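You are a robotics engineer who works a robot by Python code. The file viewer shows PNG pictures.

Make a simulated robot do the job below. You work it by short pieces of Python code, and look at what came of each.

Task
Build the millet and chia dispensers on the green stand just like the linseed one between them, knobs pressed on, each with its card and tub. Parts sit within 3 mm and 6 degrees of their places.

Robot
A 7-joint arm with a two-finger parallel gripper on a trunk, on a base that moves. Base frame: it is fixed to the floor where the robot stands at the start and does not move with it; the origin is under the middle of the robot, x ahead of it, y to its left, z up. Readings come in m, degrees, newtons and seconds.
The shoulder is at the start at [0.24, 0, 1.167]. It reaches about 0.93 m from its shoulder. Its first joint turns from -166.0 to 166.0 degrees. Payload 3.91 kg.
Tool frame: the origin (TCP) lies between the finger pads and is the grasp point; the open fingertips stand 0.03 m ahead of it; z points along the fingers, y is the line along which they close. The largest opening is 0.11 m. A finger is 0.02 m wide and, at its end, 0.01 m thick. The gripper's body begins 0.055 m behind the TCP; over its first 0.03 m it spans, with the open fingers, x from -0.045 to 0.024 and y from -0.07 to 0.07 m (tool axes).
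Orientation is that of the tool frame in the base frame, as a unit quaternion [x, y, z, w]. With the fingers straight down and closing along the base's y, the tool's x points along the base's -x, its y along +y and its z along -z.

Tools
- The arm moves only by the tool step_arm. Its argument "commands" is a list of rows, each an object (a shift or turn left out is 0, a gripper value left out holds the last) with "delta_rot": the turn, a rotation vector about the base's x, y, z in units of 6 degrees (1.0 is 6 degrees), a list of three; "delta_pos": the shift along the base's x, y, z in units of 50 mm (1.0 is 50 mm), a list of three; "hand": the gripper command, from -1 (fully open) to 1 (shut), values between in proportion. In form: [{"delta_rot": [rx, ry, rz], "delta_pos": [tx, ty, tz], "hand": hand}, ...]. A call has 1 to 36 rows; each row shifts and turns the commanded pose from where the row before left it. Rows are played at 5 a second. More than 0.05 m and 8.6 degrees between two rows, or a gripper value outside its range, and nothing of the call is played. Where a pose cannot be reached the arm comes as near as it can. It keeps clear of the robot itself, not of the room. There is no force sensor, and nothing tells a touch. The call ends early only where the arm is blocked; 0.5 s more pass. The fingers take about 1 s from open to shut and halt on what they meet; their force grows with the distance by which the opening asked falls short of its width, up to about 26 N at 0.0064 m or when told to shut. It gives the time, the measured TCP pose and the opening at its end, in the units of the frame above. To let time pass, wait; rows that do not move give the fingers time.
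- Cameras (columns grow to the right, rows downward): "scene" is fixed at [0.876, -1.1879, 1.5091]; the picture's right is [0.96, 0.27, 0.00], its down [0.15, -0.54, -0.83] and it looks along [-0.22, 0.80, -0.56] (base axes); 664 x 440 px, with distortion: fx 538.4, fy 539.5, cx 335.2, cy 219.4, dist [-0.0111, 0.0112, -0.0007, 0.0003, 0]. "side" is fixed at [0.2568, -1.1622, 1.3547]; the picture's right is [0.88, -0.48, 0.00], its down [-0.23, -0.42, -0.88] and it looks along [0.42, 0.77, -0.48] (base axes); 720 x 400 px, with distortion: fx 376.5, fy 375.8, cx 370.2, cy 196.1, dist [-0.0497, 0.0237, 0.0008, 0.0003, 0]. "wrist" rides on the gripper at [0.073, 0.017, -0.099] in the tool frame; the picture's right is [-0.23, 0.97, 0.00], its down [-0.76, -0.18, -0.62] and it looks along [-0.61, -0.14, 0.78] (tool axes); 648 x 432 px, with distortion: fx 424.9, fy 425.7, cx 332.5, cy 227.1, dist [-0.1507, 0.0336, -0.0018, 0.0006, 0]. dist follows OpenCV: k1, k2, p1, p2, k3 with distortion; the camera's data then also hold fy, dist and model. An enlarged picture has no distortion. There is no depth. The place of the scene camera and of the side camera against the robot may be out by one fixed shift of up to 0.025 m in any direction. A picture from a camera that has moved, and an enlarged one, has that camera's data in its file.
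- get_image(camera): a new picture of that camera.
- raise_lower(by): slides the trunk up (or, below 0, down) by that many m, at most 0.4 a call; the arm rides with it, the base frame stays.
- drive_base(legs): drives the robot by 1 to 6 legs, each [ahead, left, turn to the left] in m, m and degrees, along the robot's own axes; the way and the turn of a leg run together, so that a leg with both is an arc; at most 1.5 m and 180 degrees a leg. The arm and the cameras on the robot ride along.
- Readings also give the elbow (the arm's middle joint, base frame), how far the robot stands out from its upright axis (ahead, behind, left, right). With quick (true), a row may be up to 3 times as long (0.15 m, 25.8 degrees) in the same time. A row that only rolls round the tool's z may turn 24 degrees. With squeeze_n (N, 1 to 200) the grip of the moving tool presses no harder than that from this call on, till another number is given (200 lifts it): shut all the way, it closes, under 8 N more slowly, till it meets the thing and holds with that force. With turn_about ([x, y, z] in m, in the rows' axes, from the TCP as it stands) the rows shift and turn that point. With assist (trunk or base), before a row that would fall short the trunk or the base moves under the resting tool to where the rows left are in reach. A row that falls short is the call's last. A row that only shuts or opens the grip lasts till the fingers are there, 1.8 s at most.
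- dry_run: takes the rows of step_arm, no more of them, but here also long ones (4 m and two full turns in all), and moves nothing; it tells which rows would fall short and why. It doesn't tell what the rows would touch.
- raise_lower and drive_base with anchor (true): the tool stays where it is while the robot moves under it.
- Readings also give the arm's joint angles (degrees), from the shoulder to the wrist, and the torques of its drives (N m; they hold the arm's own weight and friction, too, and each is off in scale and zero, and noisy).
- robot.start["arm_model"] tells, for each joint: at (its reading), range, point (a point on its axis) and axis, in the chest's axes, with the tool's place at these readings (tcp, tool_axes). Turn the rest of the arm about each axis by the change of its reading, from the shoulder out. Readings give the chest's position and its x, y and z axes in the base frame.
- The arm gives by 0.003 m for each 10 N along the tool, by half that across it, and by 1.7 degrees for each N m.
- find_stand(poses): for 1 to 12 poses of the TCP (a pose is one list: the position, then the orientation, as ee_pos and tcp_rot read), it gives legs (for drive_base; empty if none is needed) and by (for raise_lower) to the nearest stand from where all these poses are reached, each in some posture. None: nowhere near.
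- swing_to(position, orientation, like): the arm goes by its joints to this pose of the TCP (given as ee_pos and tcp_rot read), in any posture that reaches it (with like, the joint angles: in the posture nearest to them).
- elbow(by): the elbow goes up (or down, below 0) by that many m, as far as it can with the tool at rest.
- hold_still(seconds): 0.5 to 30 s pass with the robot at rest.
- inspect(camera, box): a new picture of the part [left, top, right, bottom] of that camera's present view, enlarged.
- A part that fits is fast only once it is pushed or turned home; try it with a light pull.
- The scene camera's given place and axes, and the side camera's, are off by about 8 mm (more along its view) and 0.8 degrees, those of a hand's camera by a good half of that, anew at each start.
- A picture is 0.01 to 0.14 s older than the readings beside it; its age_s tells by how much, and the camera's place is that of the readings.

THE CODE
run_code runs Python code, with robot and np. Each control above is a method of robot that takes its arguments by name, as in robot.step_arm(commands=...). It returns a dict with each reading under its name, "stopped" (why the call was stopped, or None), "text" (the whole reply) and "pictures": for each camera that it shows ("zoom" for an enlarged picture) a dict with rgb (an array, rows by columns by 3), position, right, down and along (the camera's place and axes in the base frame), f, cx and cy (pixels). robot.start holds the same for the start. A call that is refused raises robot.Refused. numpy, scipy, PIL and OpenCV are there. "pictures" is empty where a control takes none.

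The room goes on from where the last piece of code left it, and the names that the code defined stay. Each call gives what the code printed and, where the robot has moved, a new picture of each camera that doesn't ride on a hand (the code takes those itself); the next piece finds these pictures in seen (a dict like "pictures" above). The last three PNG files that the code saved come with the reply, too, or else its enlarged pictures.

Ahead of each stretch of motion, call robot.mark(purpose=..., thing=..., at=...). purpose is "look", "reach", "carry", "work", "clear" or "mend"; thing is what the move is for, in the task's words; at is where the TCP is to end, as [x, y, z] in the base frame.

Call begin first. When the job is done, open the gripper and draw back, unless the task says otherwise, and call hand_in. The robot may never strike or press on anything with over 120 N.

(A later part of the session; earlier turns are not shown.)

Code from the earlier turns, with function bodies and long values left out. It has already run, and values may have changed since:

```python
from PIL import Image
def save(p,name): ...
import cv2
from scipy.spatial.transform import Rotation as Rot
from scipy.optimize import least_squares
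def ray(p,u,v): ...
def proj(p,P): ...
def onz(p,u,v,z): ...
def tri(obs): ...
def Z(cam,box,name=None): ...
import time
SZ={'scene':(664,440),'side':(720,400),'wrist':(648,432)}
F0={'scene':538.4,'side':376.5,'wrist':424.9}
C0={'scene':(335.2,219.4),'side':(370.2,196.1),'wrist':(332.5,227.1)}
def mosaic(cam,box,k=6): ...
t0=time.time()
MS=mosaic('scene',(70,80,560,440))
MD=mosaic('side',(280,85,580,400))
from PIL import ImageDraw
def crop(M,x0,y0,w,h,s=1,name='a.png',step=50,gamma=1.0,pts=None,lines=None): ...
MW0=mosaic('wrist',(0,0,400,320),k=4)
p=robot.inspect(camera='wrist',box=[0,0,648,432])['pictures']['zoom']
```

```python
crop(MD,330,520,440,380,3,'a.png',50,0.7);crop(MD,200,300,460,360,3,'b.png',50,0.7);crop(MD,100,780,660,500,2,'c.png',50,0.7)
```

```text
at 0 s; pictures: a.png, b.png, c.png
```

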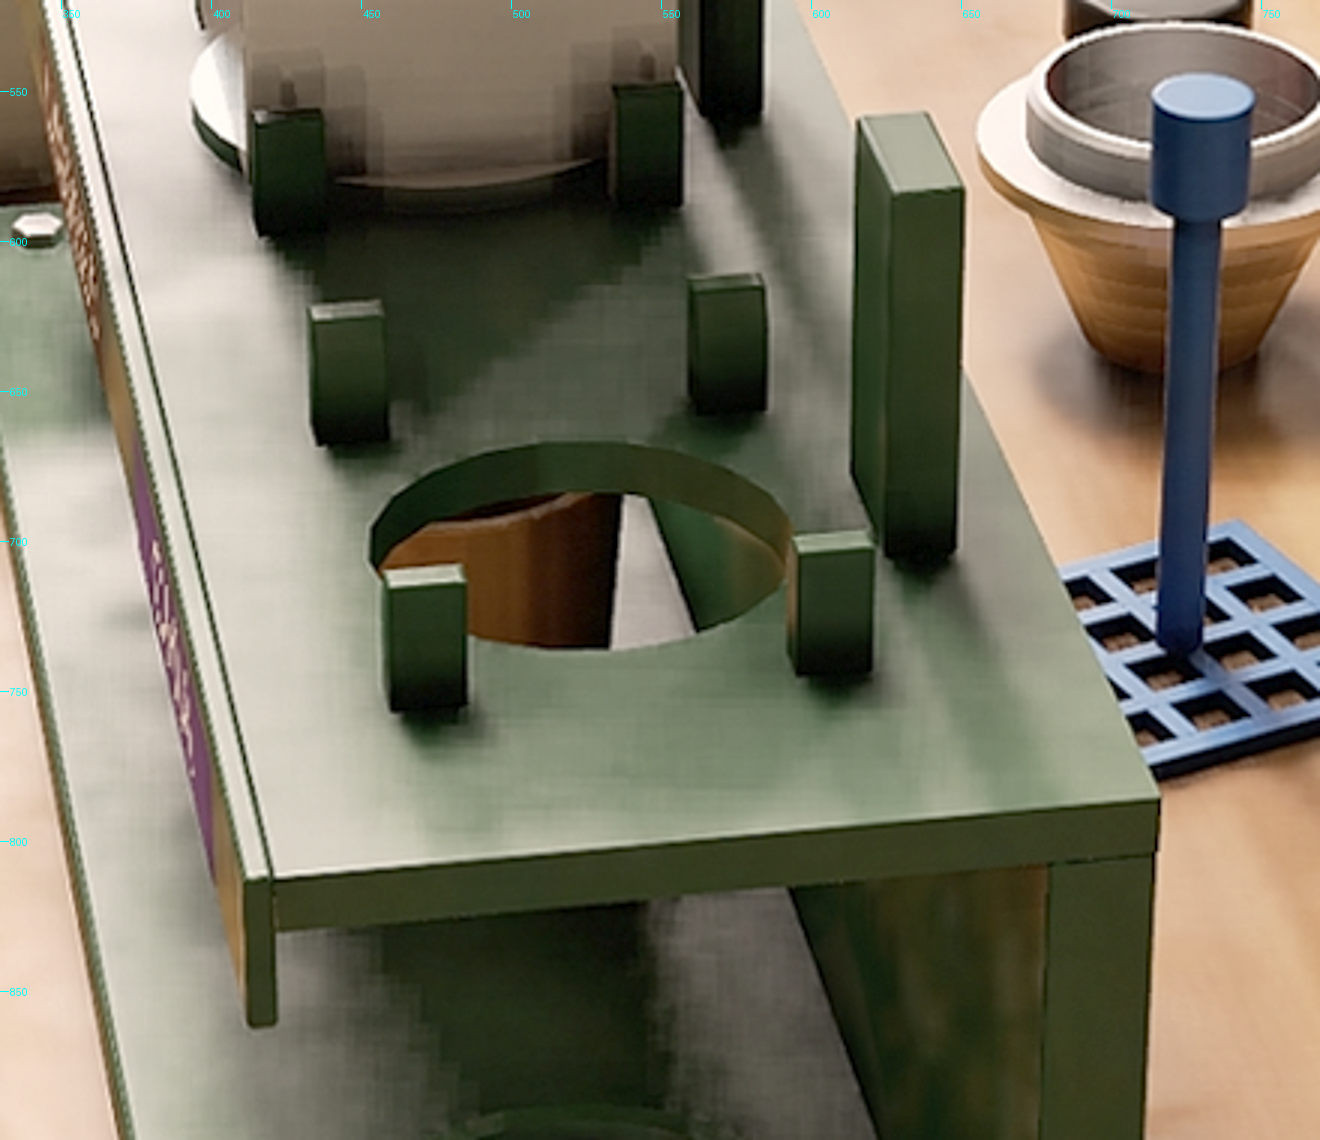

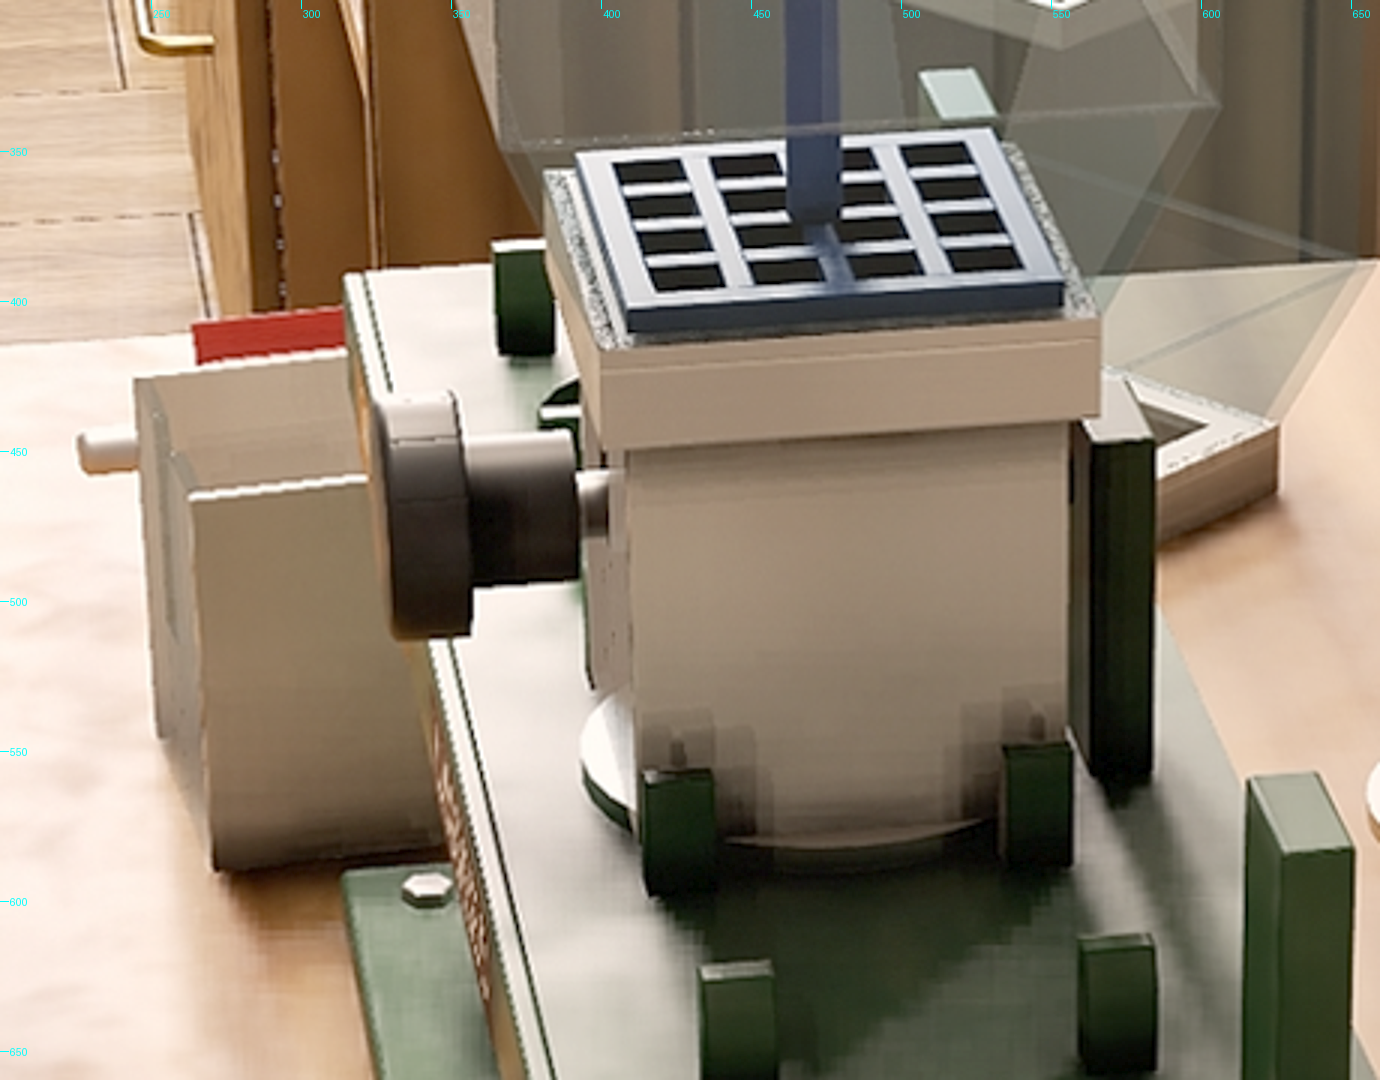

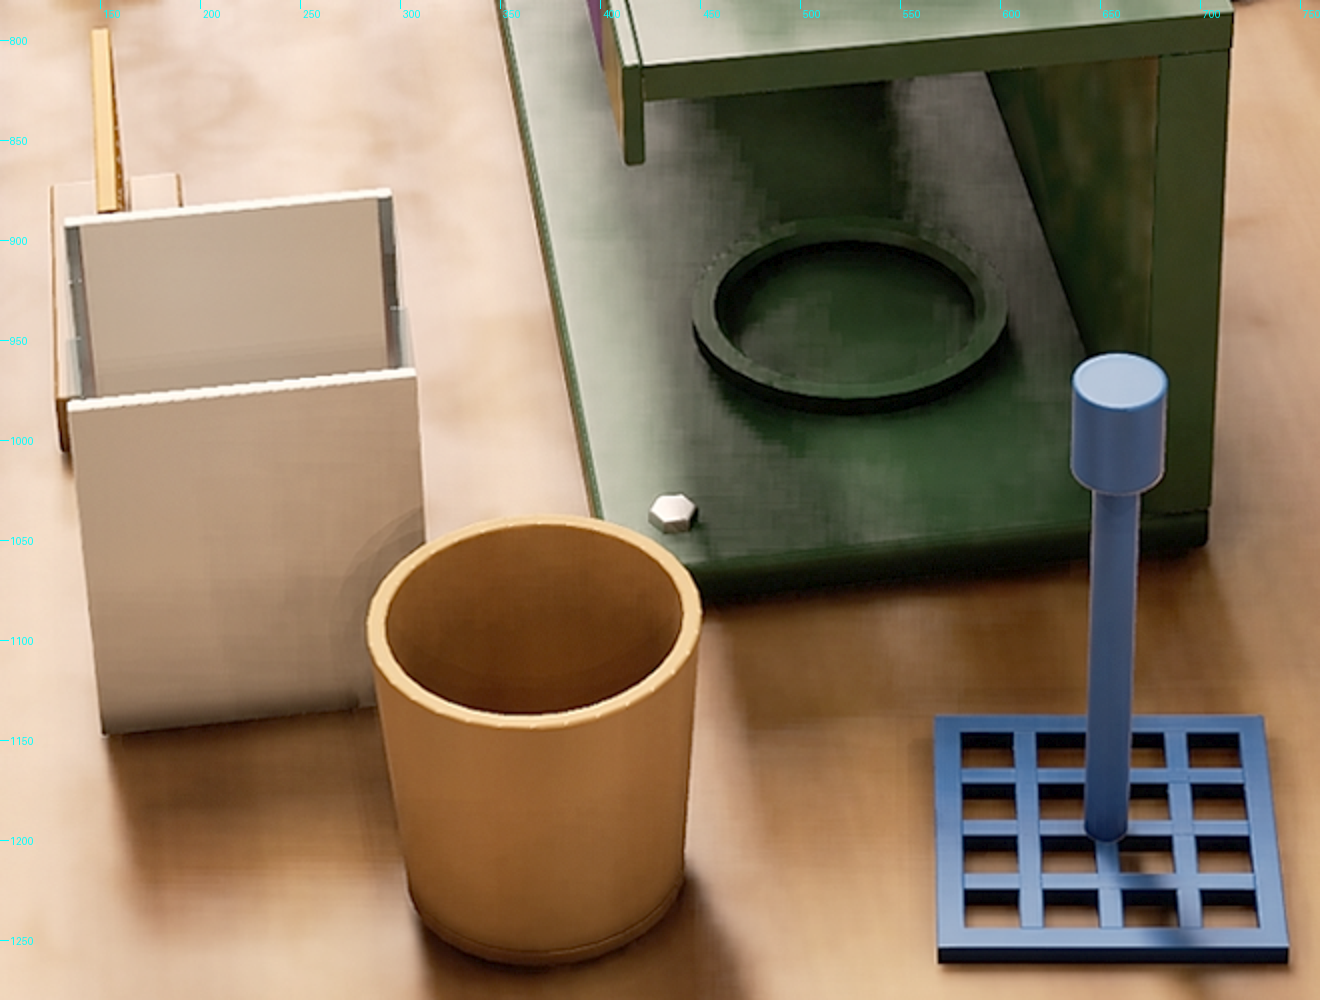

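```python
lib='''
import numpy as np,cv2
from scipy.spatial.transform import Rotation as Rot
from scipy.optimize import least_squares
'''
def cc(x0,y0,s): return lambda X,Y:(x0+(X+0.5)/s-0.5,y0+(Y+0.5)/s-0.5)
sA,sB,sC=cc(1080,840,2),cc(1650,500,2.5),cc(1400,540,3);sH=cc(0,0,0.5)
dA,dB,dC=cc(330,520,3),cc(200,300,3),cc(100,780,2);dH=cc(0,0,1/1.5)
w_=lambda x,y:(x,y)
MW0['tcp']=(np.array(robot.start['ee_pos']),np.array(robot.start['tcp_rot']))
VIEWS={'S':MS,'D':MD,'W0':MW0}
OBS={
'TB-':{'S':sA(666,884),'D':dA(1160,799)},
'TF-':{'S':sA(63,587),'D':dA(273,877)},
'TB+':{'S':sB(1149,379)},
'TF+':{'D':dB(365,272),'W0':(314,586)},
'p-f-':{'S':sA(809,293),'D':dA(890,191)},'p-b-':{'S':sA(863,312),'D':dA(964,188)},'p-b+':{'S':sA(959,236),'D':dA(927,113)},'p-f+':{'S':sA(904,214),'D':dA(857,117)},
'p+f+':{'S':sB(841,186),'D':dB(919,71),'W0':(54,968)},'p+b+':{'S':sB(901,204),'D':dB(973,68),'W0':(66,995)},
'g1':{'S':sC(373,312),'D':dB(628,309)},'g2':{'S':sC(869,492),'D':dB(1063,279)},'g3':{'S':sC(1187,245),'D':dB(990,128)},'g4':{'S':sC(702,78),'D':dB(576,153)},
'c1':{'S':sC(313,350),'D':dB(600,350)},'c2':{'S':sC(878,559),'D':dB(1101,315)},'c1b':{'S':sC(313,472),'D':dB(604,451)},'c2b':{'S':sC(878,681),'D':dB(1100,416)},
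'H+f+':{'D':dB(134,379),'W0':(686,396),'S':sB(540,160)},'H+f-':{'D':dB(189,495),'W0':(452,401)},
'screw+':{'D':dB(427,884),'W0':(434,426)},'screw-':{'D':dC(672,508),'S':sH(590,697)},
'hp+1':{'S':sH(1123,219),'D':dH(288,176),'W0':(1018,884)},'hp+2':{'S':sH(1241,218),'D':dH(361,153),'W0':(1210,1103)},
'hp+3':{'S':sH(1279,277),'D':dH(442,176),'W0':(970,1208)},'hp+4':{'S':sH(1152,278),'D':dH(367,200),'W0':(765,1036)},
'hp-1':{'S':sH(674,798),'D':dH(643,612)},'hp-2':{'S':sH(874,818),'D':dH(771,549)},'hp-3':{'S':sH(856,988),'D':dH(930,634)},'hp-4':{'S':sH(633,964),'D':dH(801,710)},
'L1a':{'S':sH(287,837),'D':dH(202,942)},'L1b':{'S':sH(431,901),'D':dH(398,894)},'L1c':{'S':sH(308,1042),'D':dH(473,1053)},'L1d':{'S':sH(161,969),'D':dH(255,1113)},
'LLa':{'S':sH(719,157),'D':dH(238,94)},'LLb':{'S':sH(862,199),'D':dH(407,87)},'LLc':{'S':sH(950,140),'D':dH(378,45)},
'G1a':{'S':sH(581,795),'D':dC(935,716)},'G1b':{'S':sH(648,849),'D':dC(1263,715)},'G1c':{'S':sH(563,911),'D':dC(1289,946)},'G1d':{'S':sH(495,852),'D':dC(938,948)},
'H-a':{'S':sH(412,582),'D':dC(68,405)},'H-b':{'S':sH(486,622),'D':dC(415,373)},'H-c':{'S':sH(551,566),'D':dC(391,189)},'H-d':{'S':sH(481,532),'D':dC(65,219)},
'tabF-':{'S':sH(23,929),'D':dH(35,1213)},'tabF+':{'D':dH(52,283),'W0':(1484,10)},
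}
def corr(p,c):
    q=dict(p);R=Rot.from_rotvec(c[3:]).as_matrix()
    A=np.stack([p['right'],p['down'],p['along']],1)
    A2=A@R
    q['position']=np.array(p['position'])+A@c[:3];q['right'],q['down'],q['along']=A2.T
    return q
names=[n for n in OBS if len(OBS[n])>1]
X0=np.array([tri([(VIEWS[v],*uv) for v,uv in OBS[n].items()])[0] for n in names])
flat=[['TB-','TF-','TF+'],['hp+1','hp+2','hp+3','hp+4','hp-1','hp-2','hp-3','hp-4'],['L1a','L1b','L1c','L1d'],['tabF-','tabF+'],['screw+','screw-'],['p-f-','p-b-','p-b+','p-f+','p+f+','p+b+'],['H+f+','H+f-','H-a','H-b','H-c','H-d'],['LLa','LLb','LLc']]
def res(x):
    cs={'S':x[:6],'D':x[6:12],'W0':x[12:18]};sh=x[18:21];X=x[21:].reshape(-1,3);r=[]
    V={v:corr(VIEWS[v],cs[v]) for v in cs}
    for v in 'SD': V[v]['position']=V[v]['position']+sh
    for n,P in zip(names,X):
        for v,uv in OBS[n].items(): r+=list((proj(V[v],P)[0]-uv)/1.5)
    for g in flat:
        z=np.array([X[names.index(n),2] for n in g]);r+=list((z-z.mean())/0.0003)
    for v in 'SD': r+=list(cs[v][:3]/0.006)+list(cs[v][3:]/np.radians(0.6))
    r+=list(cs['W0'][:3]/0.003)+list(cs['W0'][3:]/np.radians(0.3))+list(sh/0.012)
    return np.array(r)
sol=least_squares(res,np.r_[np.zeros(21),X0.ravel()],loss='soft_l1',x_scale=0.01)
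x=sol.x;print(x[:21],sol.cost)
V={v:corr(VIEWS[v],c) for v,c in {'S':x[:6],'D':x[6:12],'W0':x[12:18]}.items()}
for v in 'SD': V[v]['position']=V[v]['position']+x[18:21]
PT=dict(zip(names,x[21:].reshape(-1,3)))
for n in names: print(n,PT[n],{v:np.round(proj(V[v],PT[n])[0]-uv,1) for v,uv in OBS[n].items()})
```

```text
[-0.0017  0.0019 -0.0049  0.0093  0.0063 -0.014  -0.0002  0.0003  0.0116
  0.006  -0.0044 -0.0017 -0.      0.     -0.0007  0.001   0.0026  0.0032
  0.007  -0.0013 -0.0124] 38.20102413362146
TB- [ 0.6642 -0.5616  0.9039] {'S': array([-0.1,  0.2]), 'D': array([-0.1, -0.4])}
TF- [ 0.5606 -0.5259  0.9039] {'S': array([0.3, 0.9]), 'D': array([-0.8, -0.3])}
TF+ [ 0.6959 -0.1278  0.9038] {'D': array([-0.9, -0.1]), 'W0': array([-0.1,  0.5])}
p-f- [ 0.6642 -0.4949  0.9576] {'S': array([-0.1, -0.6]), 'D': array([0.5, 0.5])}
p-b- [ 0.673  -0.4977  0.9577] {'S': array([0.1, 0.8]), 'D': array([-0.5, -0.7])}
p-b+ [ 0.6807 -0.4761  0.9576] {'S': array([-0.3,  0.3]), 'D': array([ 0.1, -1.3])}
p-f+ [ 0.6717 -0.4733  0.9576] {'S': array([-0.1,  0.4]), 'D': array([-0.1, -0.7])}
p+f+ [ 0.759  -0.2171  0.9577] {'S': array([ 0.1, -0.2]), 'D': array([0.3, 0.2]), 'W0': array([-0. , -0.2])}
p+b+ [ 0.7677 -0.2202  0.9577] {'S': array([-0.3,  0.2]), 'D': array([0.8, 0. ]), 'W0': array([ 0.2, -0.4])}
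g1 [ 0.6366 -0.3637  0.9907] {'S': array([0. , 0.3]), 'D': array([-0.2, -0.4])}
g2 [ 0.6944 -0.3829  0.9906] {'S': array([-0. , -0.1]), 'D': array([0.1, 0.1])}
g3 [ 0.7141 -0.3249  0.9905] {'S': array([-0., -0.]), 'D': array([0., 0.])}
g4 [ 0.6563 -0.3055  0.9907] {'S': array([0. , 0.1]), 'D': array([-0.1, -0.1])}
c1 [ 0.631  -0.3664  0.9867] {'S': array([0. , 0.3]), 'D': array([-0.1, -0.3])}
c2 [ 0.697  -0.3891  0.9868] {'S': array([-0. , -0.2]), 'D': array([0.1, 0.3])}
c1b [ 0.631  -0.3665  0.9719] {'S': array([0. , 0.5]), 'D': array([-0.3, -0.6])}
c2b [ 0.6973 -0.3882  0.9717] {'S': array([0. , 0.3]), 'D': array([-0.2, -0.4])}
H+f+ [ 0.6864 -0.036   0.8541] {'D': array([-1.1, -2.3]), 'W0': array([-0.4,  0.2]), 'S': array([0.5, 0.1])}
H+f- [ 0.6733 -0.0971  0.8543] {'D': array([0.5, 1. ]), 'W0': array([ 0.2, -0.3])}
screw+ [ 0.6958 -0.1444  0.7923] {'D': array([ 0.3, -0.2]), 'W0': array([-0. , -0.2])}
screw- [ 0.5703 -0.5132  0.7923] {'D': array([-0.1, -0.3]), 'S': array([-0. ,  0.2])}
hp+1 [0.8293 0.0149 0.9084] {'S': array([-1. ,  0.2]), 'D': array([-2.6,  2.2]), 'W0': array([ 0.3, 12.9])}
hp+2 [0.9222 0.0462 0.9084] {'S': array([ 1. , -0.3]), 'D': array([-0.1, -0.3]), 'W0': array([-0.3, -0.8])}
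hp+3 [ 0.9541 -0.0469  0.9081] {'S': array([-1.2, -0.9]), 'D': array([ 0.1, -0.4]), 'W0': array([-0.1,  4.2])}
hp+4 [ 0.8617 -0.0788  0.9086] {'S': array([ 0.5, -0.3]), 'D': array([2.6, 3.1]), 'W0': array([ 0.2, -3. ])}
hp-1 [ 0.6866 -0.6789  0.9084] {'S': array([ 0.1, -0.5]), 'D': array([0.2, 0.9])}
hp-2 [ 0.7828 -0.6641  0.9084] {'S': array([0. , 0.4]), 'D': array([-0.3, -0.3])}
hp-3 [ 0.7975 -0.7599  0.9084] {'S': array([0. , 0.3]), 'D': array([-0.3, -0.3])}
hp-4 [ 0.7011 -0.7748  0.9084] {'S': array([ 0.1, -1.1]), 'D': array([0.7, 1.3])}
L1a [ 0.4484 -0.6659  0.791 ] {'S': array([0.6, 0.4]), 'D': array([-0.6,  0.3])}
L1b [ 0.5456 -0.6836  0.7909] {'S': array([-0.4, -0.8]), 'D': array([0.8, 0.1])}
L1c [ 0.5269 -0.7806  0.791 ] {'S': array([0.6, 1.2]), 'D': array([-1.4, -0.1])}
L1d [ 0.4314 -0.7627  0.7908] {'S': array([-0.9, -0.9]), 'D': array([ 1.2, -0.3])}
LLa [ 0.6136 -0.375   1.1046] {'S': array([-0.4, -3.8]), 'D': array([1.2, 0.9])}
LLb [ 0.7064 -0.4061  1.1046] {'S': array([-0.2,  0. ]), 'D': array([ 0.1, -0.7])}
LLc [ 0.7379 -0.3143  1.1048] {'S': array([0.5, 0.4]), 'D': array([-0.8,  1.8])}
G1a [ 0.5912 -0.5816  0.782 ] {'S': array([ 0.1, -0.7]), 'D': array([0.4, 0.8])}
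G1b [ 0.644  -0.6114  0.7841] {'S': array([-0.1,  1.2]), 'D': array([-0.6, -1.5])}
G1c [ 0.6145 -0.6654  0.7843] {'S': array([-0.1,  1. ]), 'D': array([-0.6, -1.2])}
G1d [ 0.5612 -0.6364  0.783 ] {'S': array([ 0.1, -0.6]), 'D': array([0.3, 0.6])}
H-a [ 0.4543 -0.5087  0.8542] {'S': array([ 0. , -1.1]), 'D': array([0.5, 1.2])}
H-b [ 0.5132 -0.5292  0.8541] {'S': array([-0.7, -3.1]), 'D': array([2. , 0.5])}
H-c [ 0.5314 -0.471   0.8543] {'S': array([1. , 2.2]), 'D': array([-2.8, -0. ])}
H-d [ 0.474  -0.4508  0.8542] {'S': array([-0. ,  0.4]), 'D': array([-0.2, -0.4])}
tabF- [ 0.3377 -0.7533  0.778 ] {'S': array([ 0.1, -0.2]), 'D': array([0. , 0.2])}
tabF+ [0.6586 0.1909 0.778 ] {'D': array([ 1.2, -0.6]), 'W0': array([-0. , -0.4])}
at 0 s; pictures: none, as the robot has not moved
```

```python
MSc,MDc=V['S'],V['D']
crop(MS,2100,700,700,660,2,'a.png',50,0.8);crop(MS,780,1040,420,420,3,'b.png',50,0.8);crop(MD,630,350,500,440,3,'c.png',50,0.8)
```

```text
at 0 s; pictures: a.png, b.png, c.png
```

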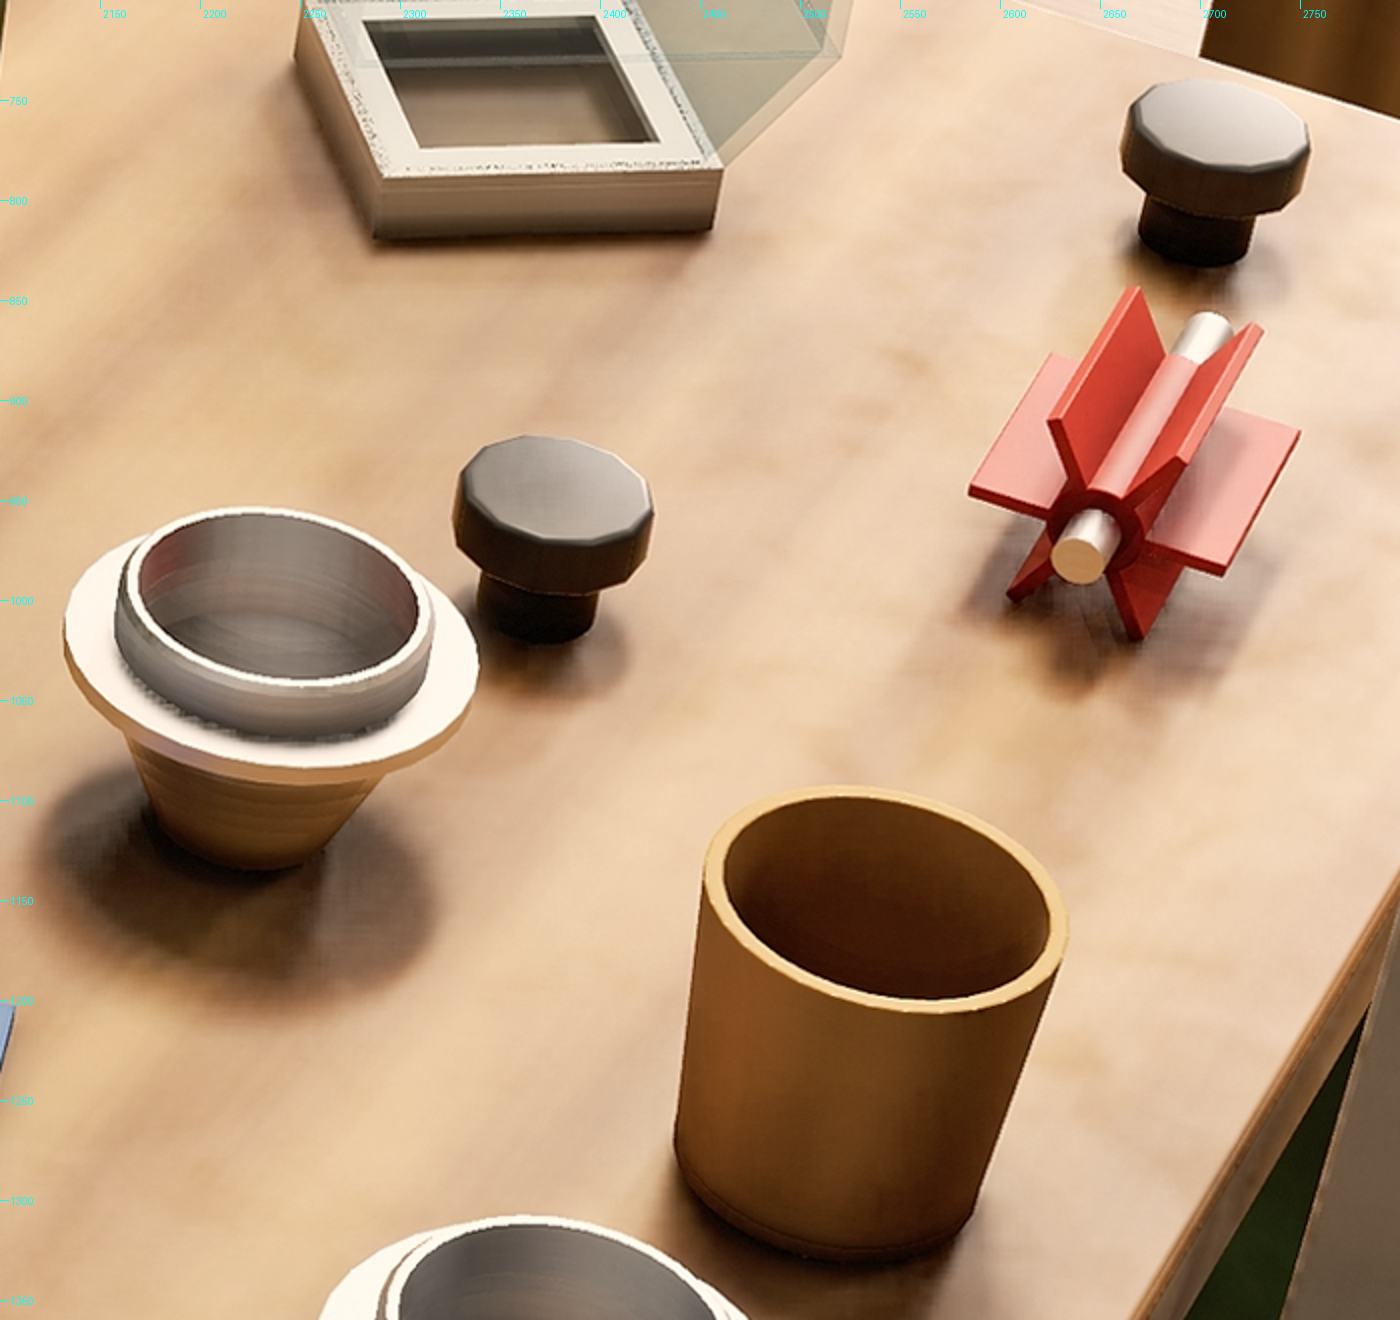

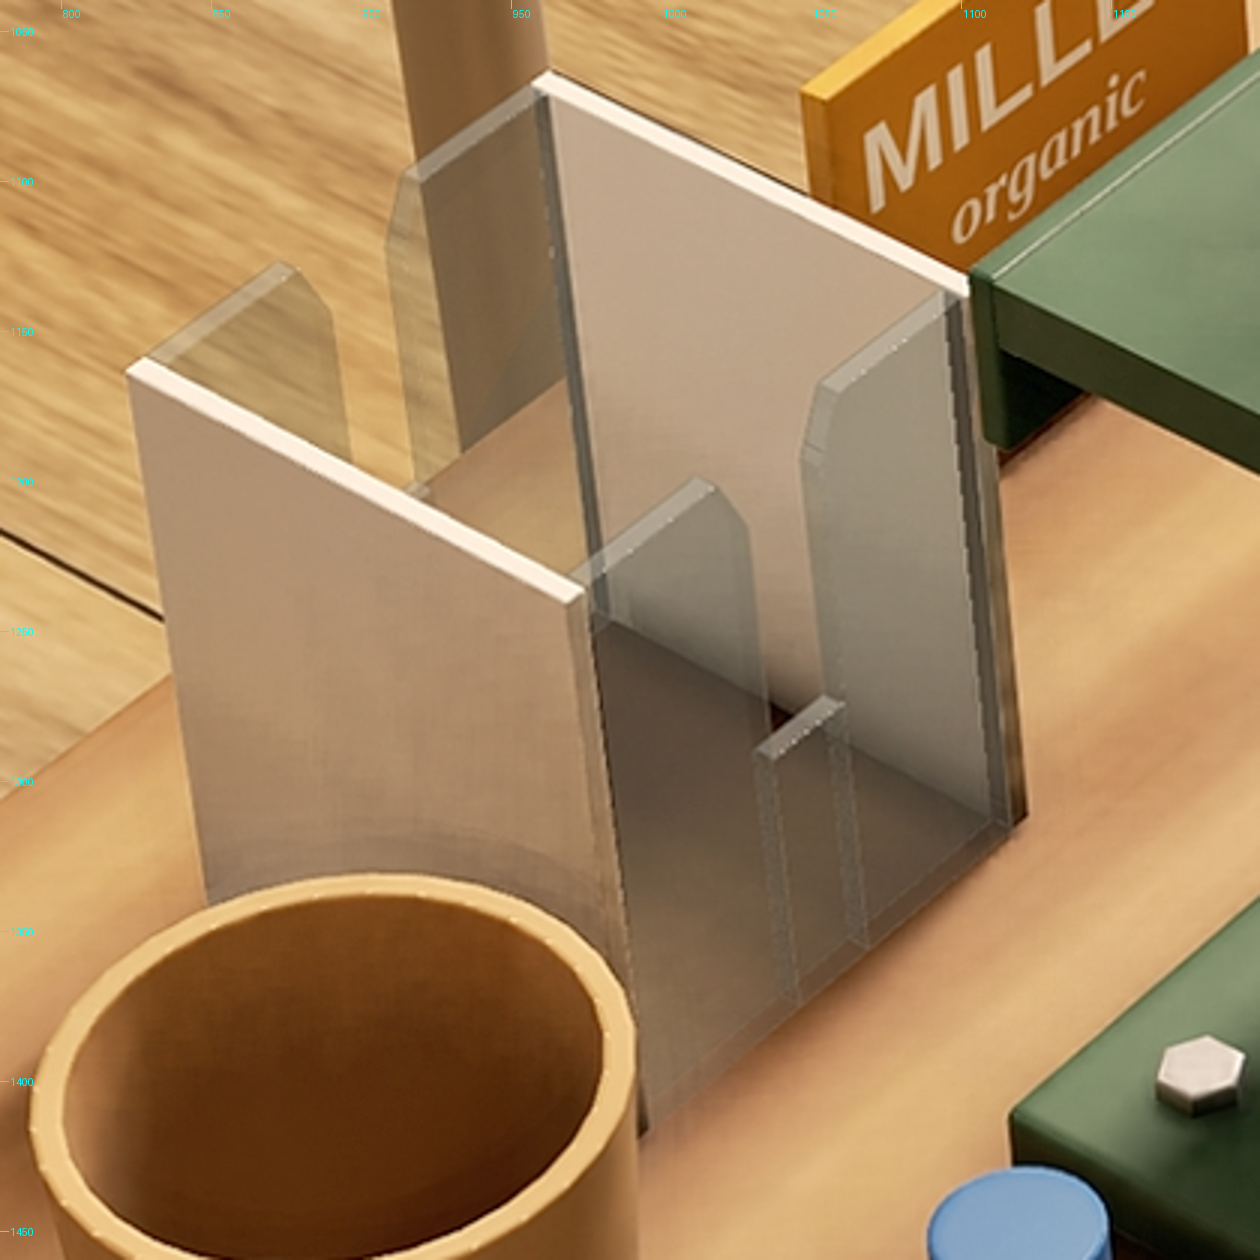

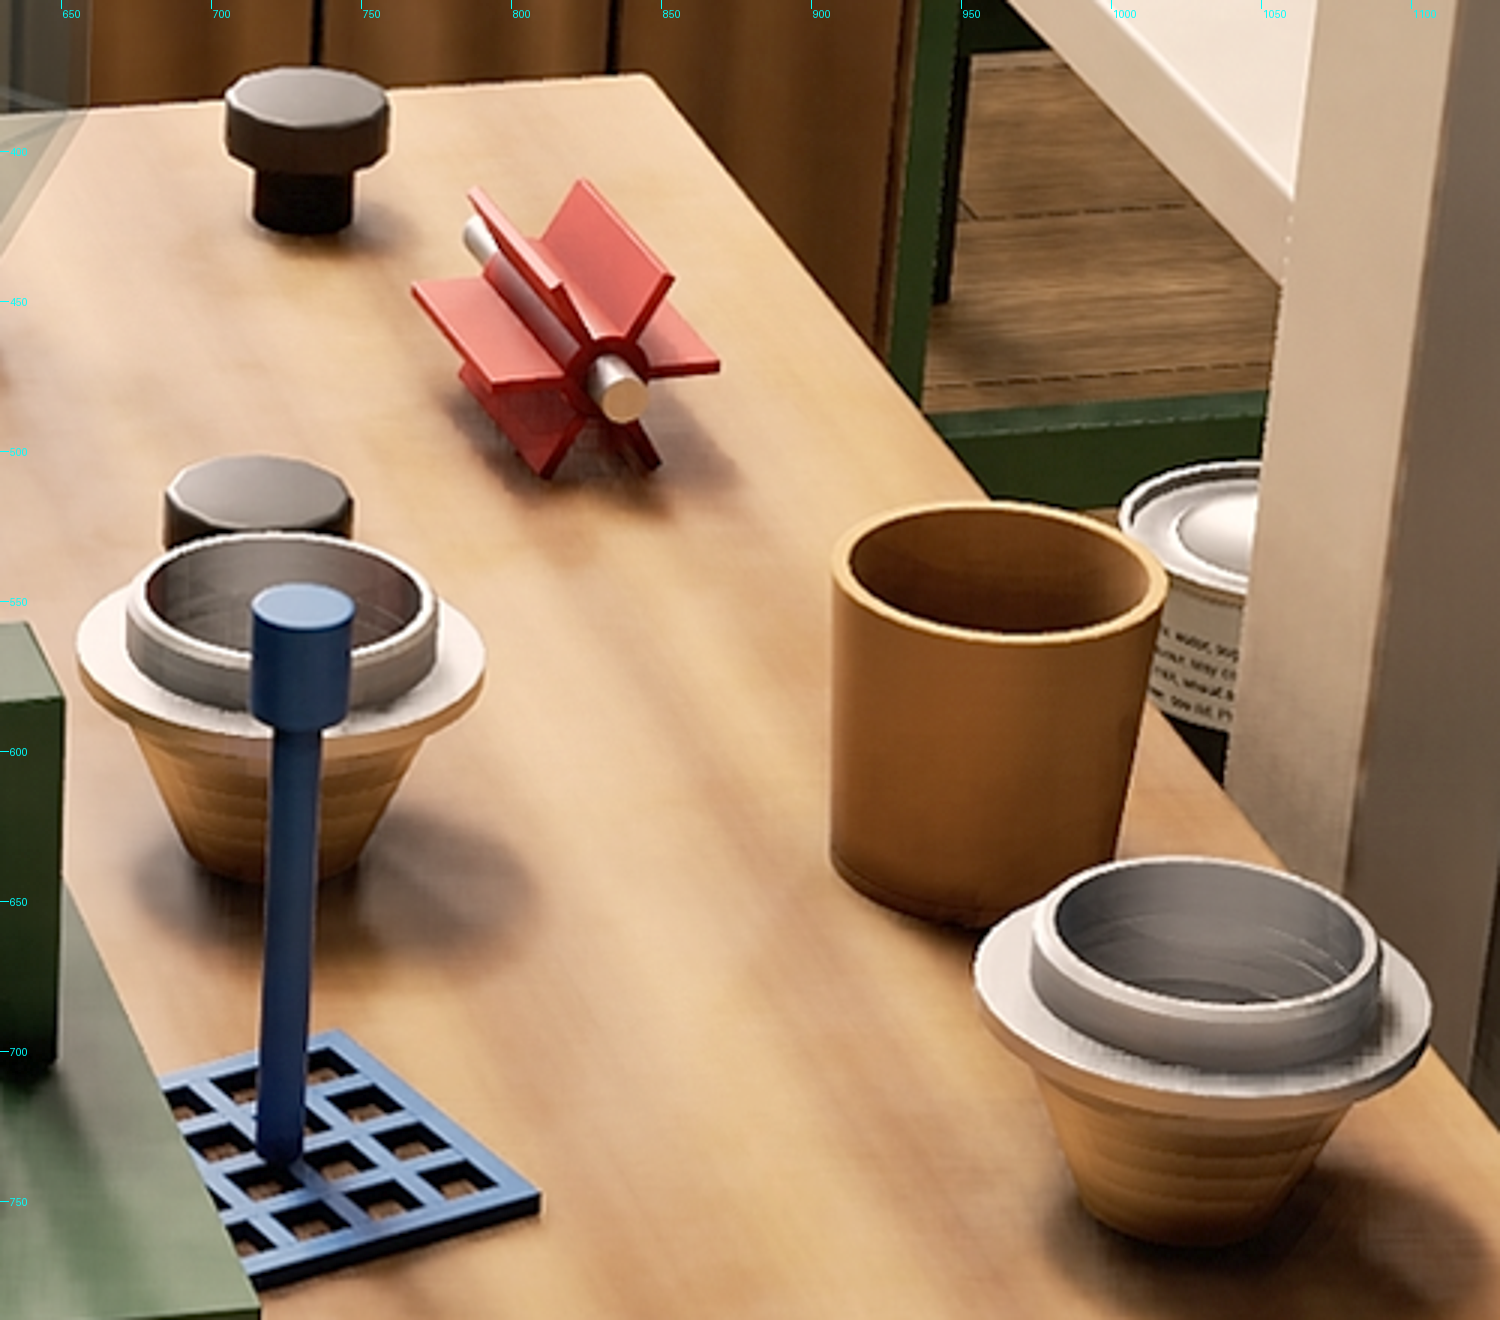

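```python
d=PT['TF+']-PT['TF-'];YAW=np.arctan2(-d[0],d[1]);print(np.degrees(YAW))
O=np.mean([PT[k] for k in('g1','g2','g3','g4')],0);O[2]=0.7785
RS=Rot.from_euler('z',YAW).as_matrix()
def toS(P): return (np.array(P)-O)@RS*1000
def frS(p): return O+np.array(p,float)@RS.T/1000
np.set_printoptions(precision=1,suppress=True)
for n in PT: print(n,toS(PT[n]))
def T2(s,d): 
    X,e=tri([(MSc,*s),(MDc,*d)]);return toS(X),e
def SZ_(v,uv,z): return toS(onz(v,*uv,O[2]+z/1000))
sE,sF,dE=cc(2100,700,2),cc(780,1040,3),cc(630,350,3)
print('knob2 top',T2(sE(1216,124),dE(308,97)));print('knob1 top',T2(sE(553,489),dE(259,491)))
print('fun1 top',T2(sE(277,597),dE(283,595)));print('fun1 flange',T2(sE(272,648),dE(281,655)))
print('tub2 top',T2(sE(886,899),dE(1000,571)));print('fun2 top',T2(sH(1189,684),dE(1208,933)))
print('rot2 short',T2(sE(1078,560),dE(625,399)))
print('rot2 padL near',T2(sE(1052,417),dE(555,288)),'padR near',T2(sE(1186,461),dE(671,276)),'padL far',T2(sE(1135,287),dE(473,190)),'padR far',T2(sE(1258,326),dE(583,180)))
print('rot2 hz L near',T2(sE(970,487),dE(492,384)),'R near',T2(sE(1226,568),dE(719,362)))
print('grate2 top',T2(sH(1014,503),dE(303,607)),'grate1 top',T2(sH(560,723),dC(1119,381)))
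print('tub1 top',T2(sH(446,702),dC(535,621)))
print('peg',T2(sA(318,415),dA(385,585)),T2(sA(371,441),dA(465,581)),T2(sA(599,542),dA(793,550)),T2(sA(654,568),dA(874,546)),T2(sA(638,166),dA(310,303)),T2(sA(691,187),dA(381,299)))
print('pegbase',T2(sA(372,533),dA(467,707)),SZ_(MSc,sA(402,512),125.4),SZ_(MSc,sA(668,298),125.4),SZ_(MSc,sA(692,279),125.4))
print('hole',[SZ_(MSc,sA(*q),125.4) for q in[(461,460),(652,341),(640,572),(780,535)]])
print('apron',SZ_(MDc,dA(246,880),125.4),T2(sA(58,692),dA(247,1022)))
print('base',T2(sF(1010,1112),dC(617,572)),SZ_(MDc,dC(1208,545),0),SZ_(MDc,dC(1210,510),10),SZ_(MDc,dB(342,872),10))
print('ring',[SZ_(MDc,dC(*q),14) for q in[(692,312),(1007,305),(715,312),(984,305),(850,399),(850,386),(850,222)]])
print('card millet',T2(sF(802,90),dC(98,210)),T2(sA(207,260),dC(93,29)),T2(sF(826,100),dC(118,210)))
print('card chia',T2(sC(30,788),dH(94,432)),SZ_(MDc,dH(91,393),62))
print('lid2',[SZ_(MSc,sH(*q),12.4) for q in[(907,800),(1062,768),(1137,894),(971,936)]])
print('rot1',[SZ_(V['W0'],q,z) for q,z in[((1048,328),21),((1076,598),21),((978,413),22),((1137,410),22),((1148,570),22),((1000,570),22)]])
print('H+',[SZ_(V['W0'],q,75.6) for q in[(452,401),(686,396),(738,604),(523,608)]])
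```

```text
-18.775410184655083
TB- [  59.4 -209.4  125.4]
TF- [ -50.2 -208.9  125.4]
TF+ [-50.2 211.6 125.3]
p-f- [  38.  -146.3  179.1]
p-b- [  47.2 -146.   179.2]
p-b+ [  47.5 -123.1  179.1]
p-f+ [  38.1 -123.3  179.1]
p+f+ [ 38.2 147.3 179.2]
p+b+ [ 47.5 147.2 179.2]
g1 [-30.4 -30.9 212.2]
g2 [ 30.5 -30.5 212.1]
g3 [ 30.5  30.8 212. ]
g4 [-30.5  30.5 212.2]
c1 [-34.9 -35.3 208.2]
c2 [ 34.9 -35.5 208.3]
c1b [-34.8 -35.4 193.4]
c2b [ 34.9 -34.6 193.2]
H+f+ [-88.8 295.4  75.6]
H+f- [-81.5 233.3  75.8]
screw+ [-45.  195.8  13.8]
screw- [ -45.1 -193.8   13.8]
hp+1 [ 30.1 389.5 129.9]
hp+2 [108.  449.1 129.9]
hp+3 [168.3 371.2 129.6]
hp+4 [ 90.9 311.3 130.1]
hp-1 [ 118.4 -313.2  129.9]
hp-2 [ 204.7 -268.3  129.9]
hp-3 [ 249.4 -354.2  129.9]
hp-4 [ 163.  -399.4  129.9]
L1a [-111.4 -377.6   12.5]
L1b [ -13.6 -363.1   12.4]
L1c [  -0.1 -460.9   12.5]
L1d [ -96.3 -474.7   12.3]
LLa [-48.5 -49.  326.1]
LLb [ 49.3 -48.6 326.1]
LLc [ 49.6  48.5 326.3]
G1a [  -3.3 -251.8    3.5]
G1b [  56.3 -263.     5.6]
G1c [  45.8 -323.6    5.8]
G1d [ -14.1 -313.3    4.5]
H-a [-156.4 -226.8   75.7]
H-b [ -94.  -227.3   75.6]
H-c [ -95.5 -166.4   75.8]
H-d [-156.4 -165.7   75.7]
tabF- [-188.1 -496.    -0.5]
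tabF+ [-188.1  501.3   -0.5]
knob2 top (array([229. , 428.1,  28.7]), [0.0001, 0.0001])
knob1 top (array([170.1, 230.7,  29. ]), [0.0002, 0.0002])
fun1 top (array([152.4, 143.3,  49.5]), [0.0003, 0.0003])
fun1 flange (array([152.7, 144.3,  37.6]), [0.0001, 0.0001])
tub2 top (array([272.5, 113.9,  58.1]), [0.0002, 0.0002])
fun2 top (array([267. ,  -4. ,  49.5]), [0.0005, 0.0005])
rot2 short (array([255.1, 275.8,  22. ]), [0.0001, 0.0001])
rot2 padL near (array([242.4, 286.1,  42.6]), [0.0003, 0.0003]) padR near (array([266.9, 288.4,  42. ]), [0.0002, 0.0002]) padL far (array([240.2, 338.3,  42.3]), [0.0, 0.0]) padR far (array([263.6, 339.1,  42.4]), [0.0002, 0.0002])
rot2 hz L near (array([230.8, 285.6,  22.8]), [0.0002, 0.0002]) R near (array([278.2, 288.9,  22.5]), [0.0003, 0.0003])
grate2 top (array([125.2,  28.9, 103.3]), [0.0, 0.0]) grate1 top (array([  20.9, -288.1,  103.9]), [0.0005, 0.0005])
tub1 top (array([ -78.8, -278.6,   57.7]), [0.0003, 0.0003])
peg (array([ -31. , -173.3,  143.7]), [0.0002, 0.0002]) (array([ -21. , -173.4,  143.4]), [0.0001, 0.0001]) (array([  20.5, -173.2,  143.8]), [0.0001, 0.0001]) (array([  30.6, -173.6,  143.8]), [0.0001, 0.0001]) (array([-30.5, -97. , 144.4]), [0.0001, 0.0001]) (array([-20.8, -96.3, 143.9]), [0.0, 0.0])
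pegbase (array([ -21.2, -174. ,  126.1]), [0.0003, 0.0003]) [ -21.6 -166.5  125.4] [ -21.7 -101.4  125.4] [-21.7 -95.3 125.4]
hole [array([ -22.4, -151.7,  125.4]), array([ -17.1, -111.6,  125.4]), array([  15.4, -157.4,  125.4]), array([  26.9, -138.6,  125.4])]
apron [ -53.2 -209.2  125.4] (array([ -53.5, -208.5,  104.5]), [0.0002, 0.0002])
base (array([ -57.8, -209.5,   12.1]), [0.0002, 0.0002]) [  59.8 -206.     0. ] [  59.4 -207.7   10. ] [-59.4 210.8  10. ]
ring [array([ -32.5, -129.5,   14. ]), array([  32.5, -138.2,   14. ]), array([ -27.7, -130.3,   14. ]), array([  27.8, -137.4,   14. ]), array([  -5.1, -165. ,   14. ]), array([  -4.4, -160.7,   14. ]), array([   5.3, -102.3,   14. ])]
card millet (array([-151.1, -133.7,   55.8]), [0.0, 0.0]) (array([-150.8,  -64.6,   56. ]), [0.0, 0.0]) (array([-147.3, -134. ,   55.9]), [0.0003, 0.0003])
card chia (array([-150.4,   64.9,   57.8]), [0.0007, 0.0007]) [-151.6  121.2   62. ]
lid2 [array([ 160.1, -151.7,   12.4]), array([222.7, -76.5,  12.4]), array([ 299. , -137.7,   12.4]), array([ 238. , -214.8,   12.4])]
rot1 [array([-96.4, 385. ,  21. ]), array([ -8.7, 393.7,  21. ]), array([-68.8, 364. ,  22. ]), array([-74.4, 411.7,  22. ]), array([-21.5, 416.7,  22. ]), array([-16.9, 369.5,  22. ])]
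H+ [array([-81.3, 233.2,  75.6]), array([-88.8, 295.6,  75.6]), array([-27.1, 302.2,  75.6]), array([-19.7, 240.1,  75.6])]
at 0 s; pictures: none, as the robot has not moved
```

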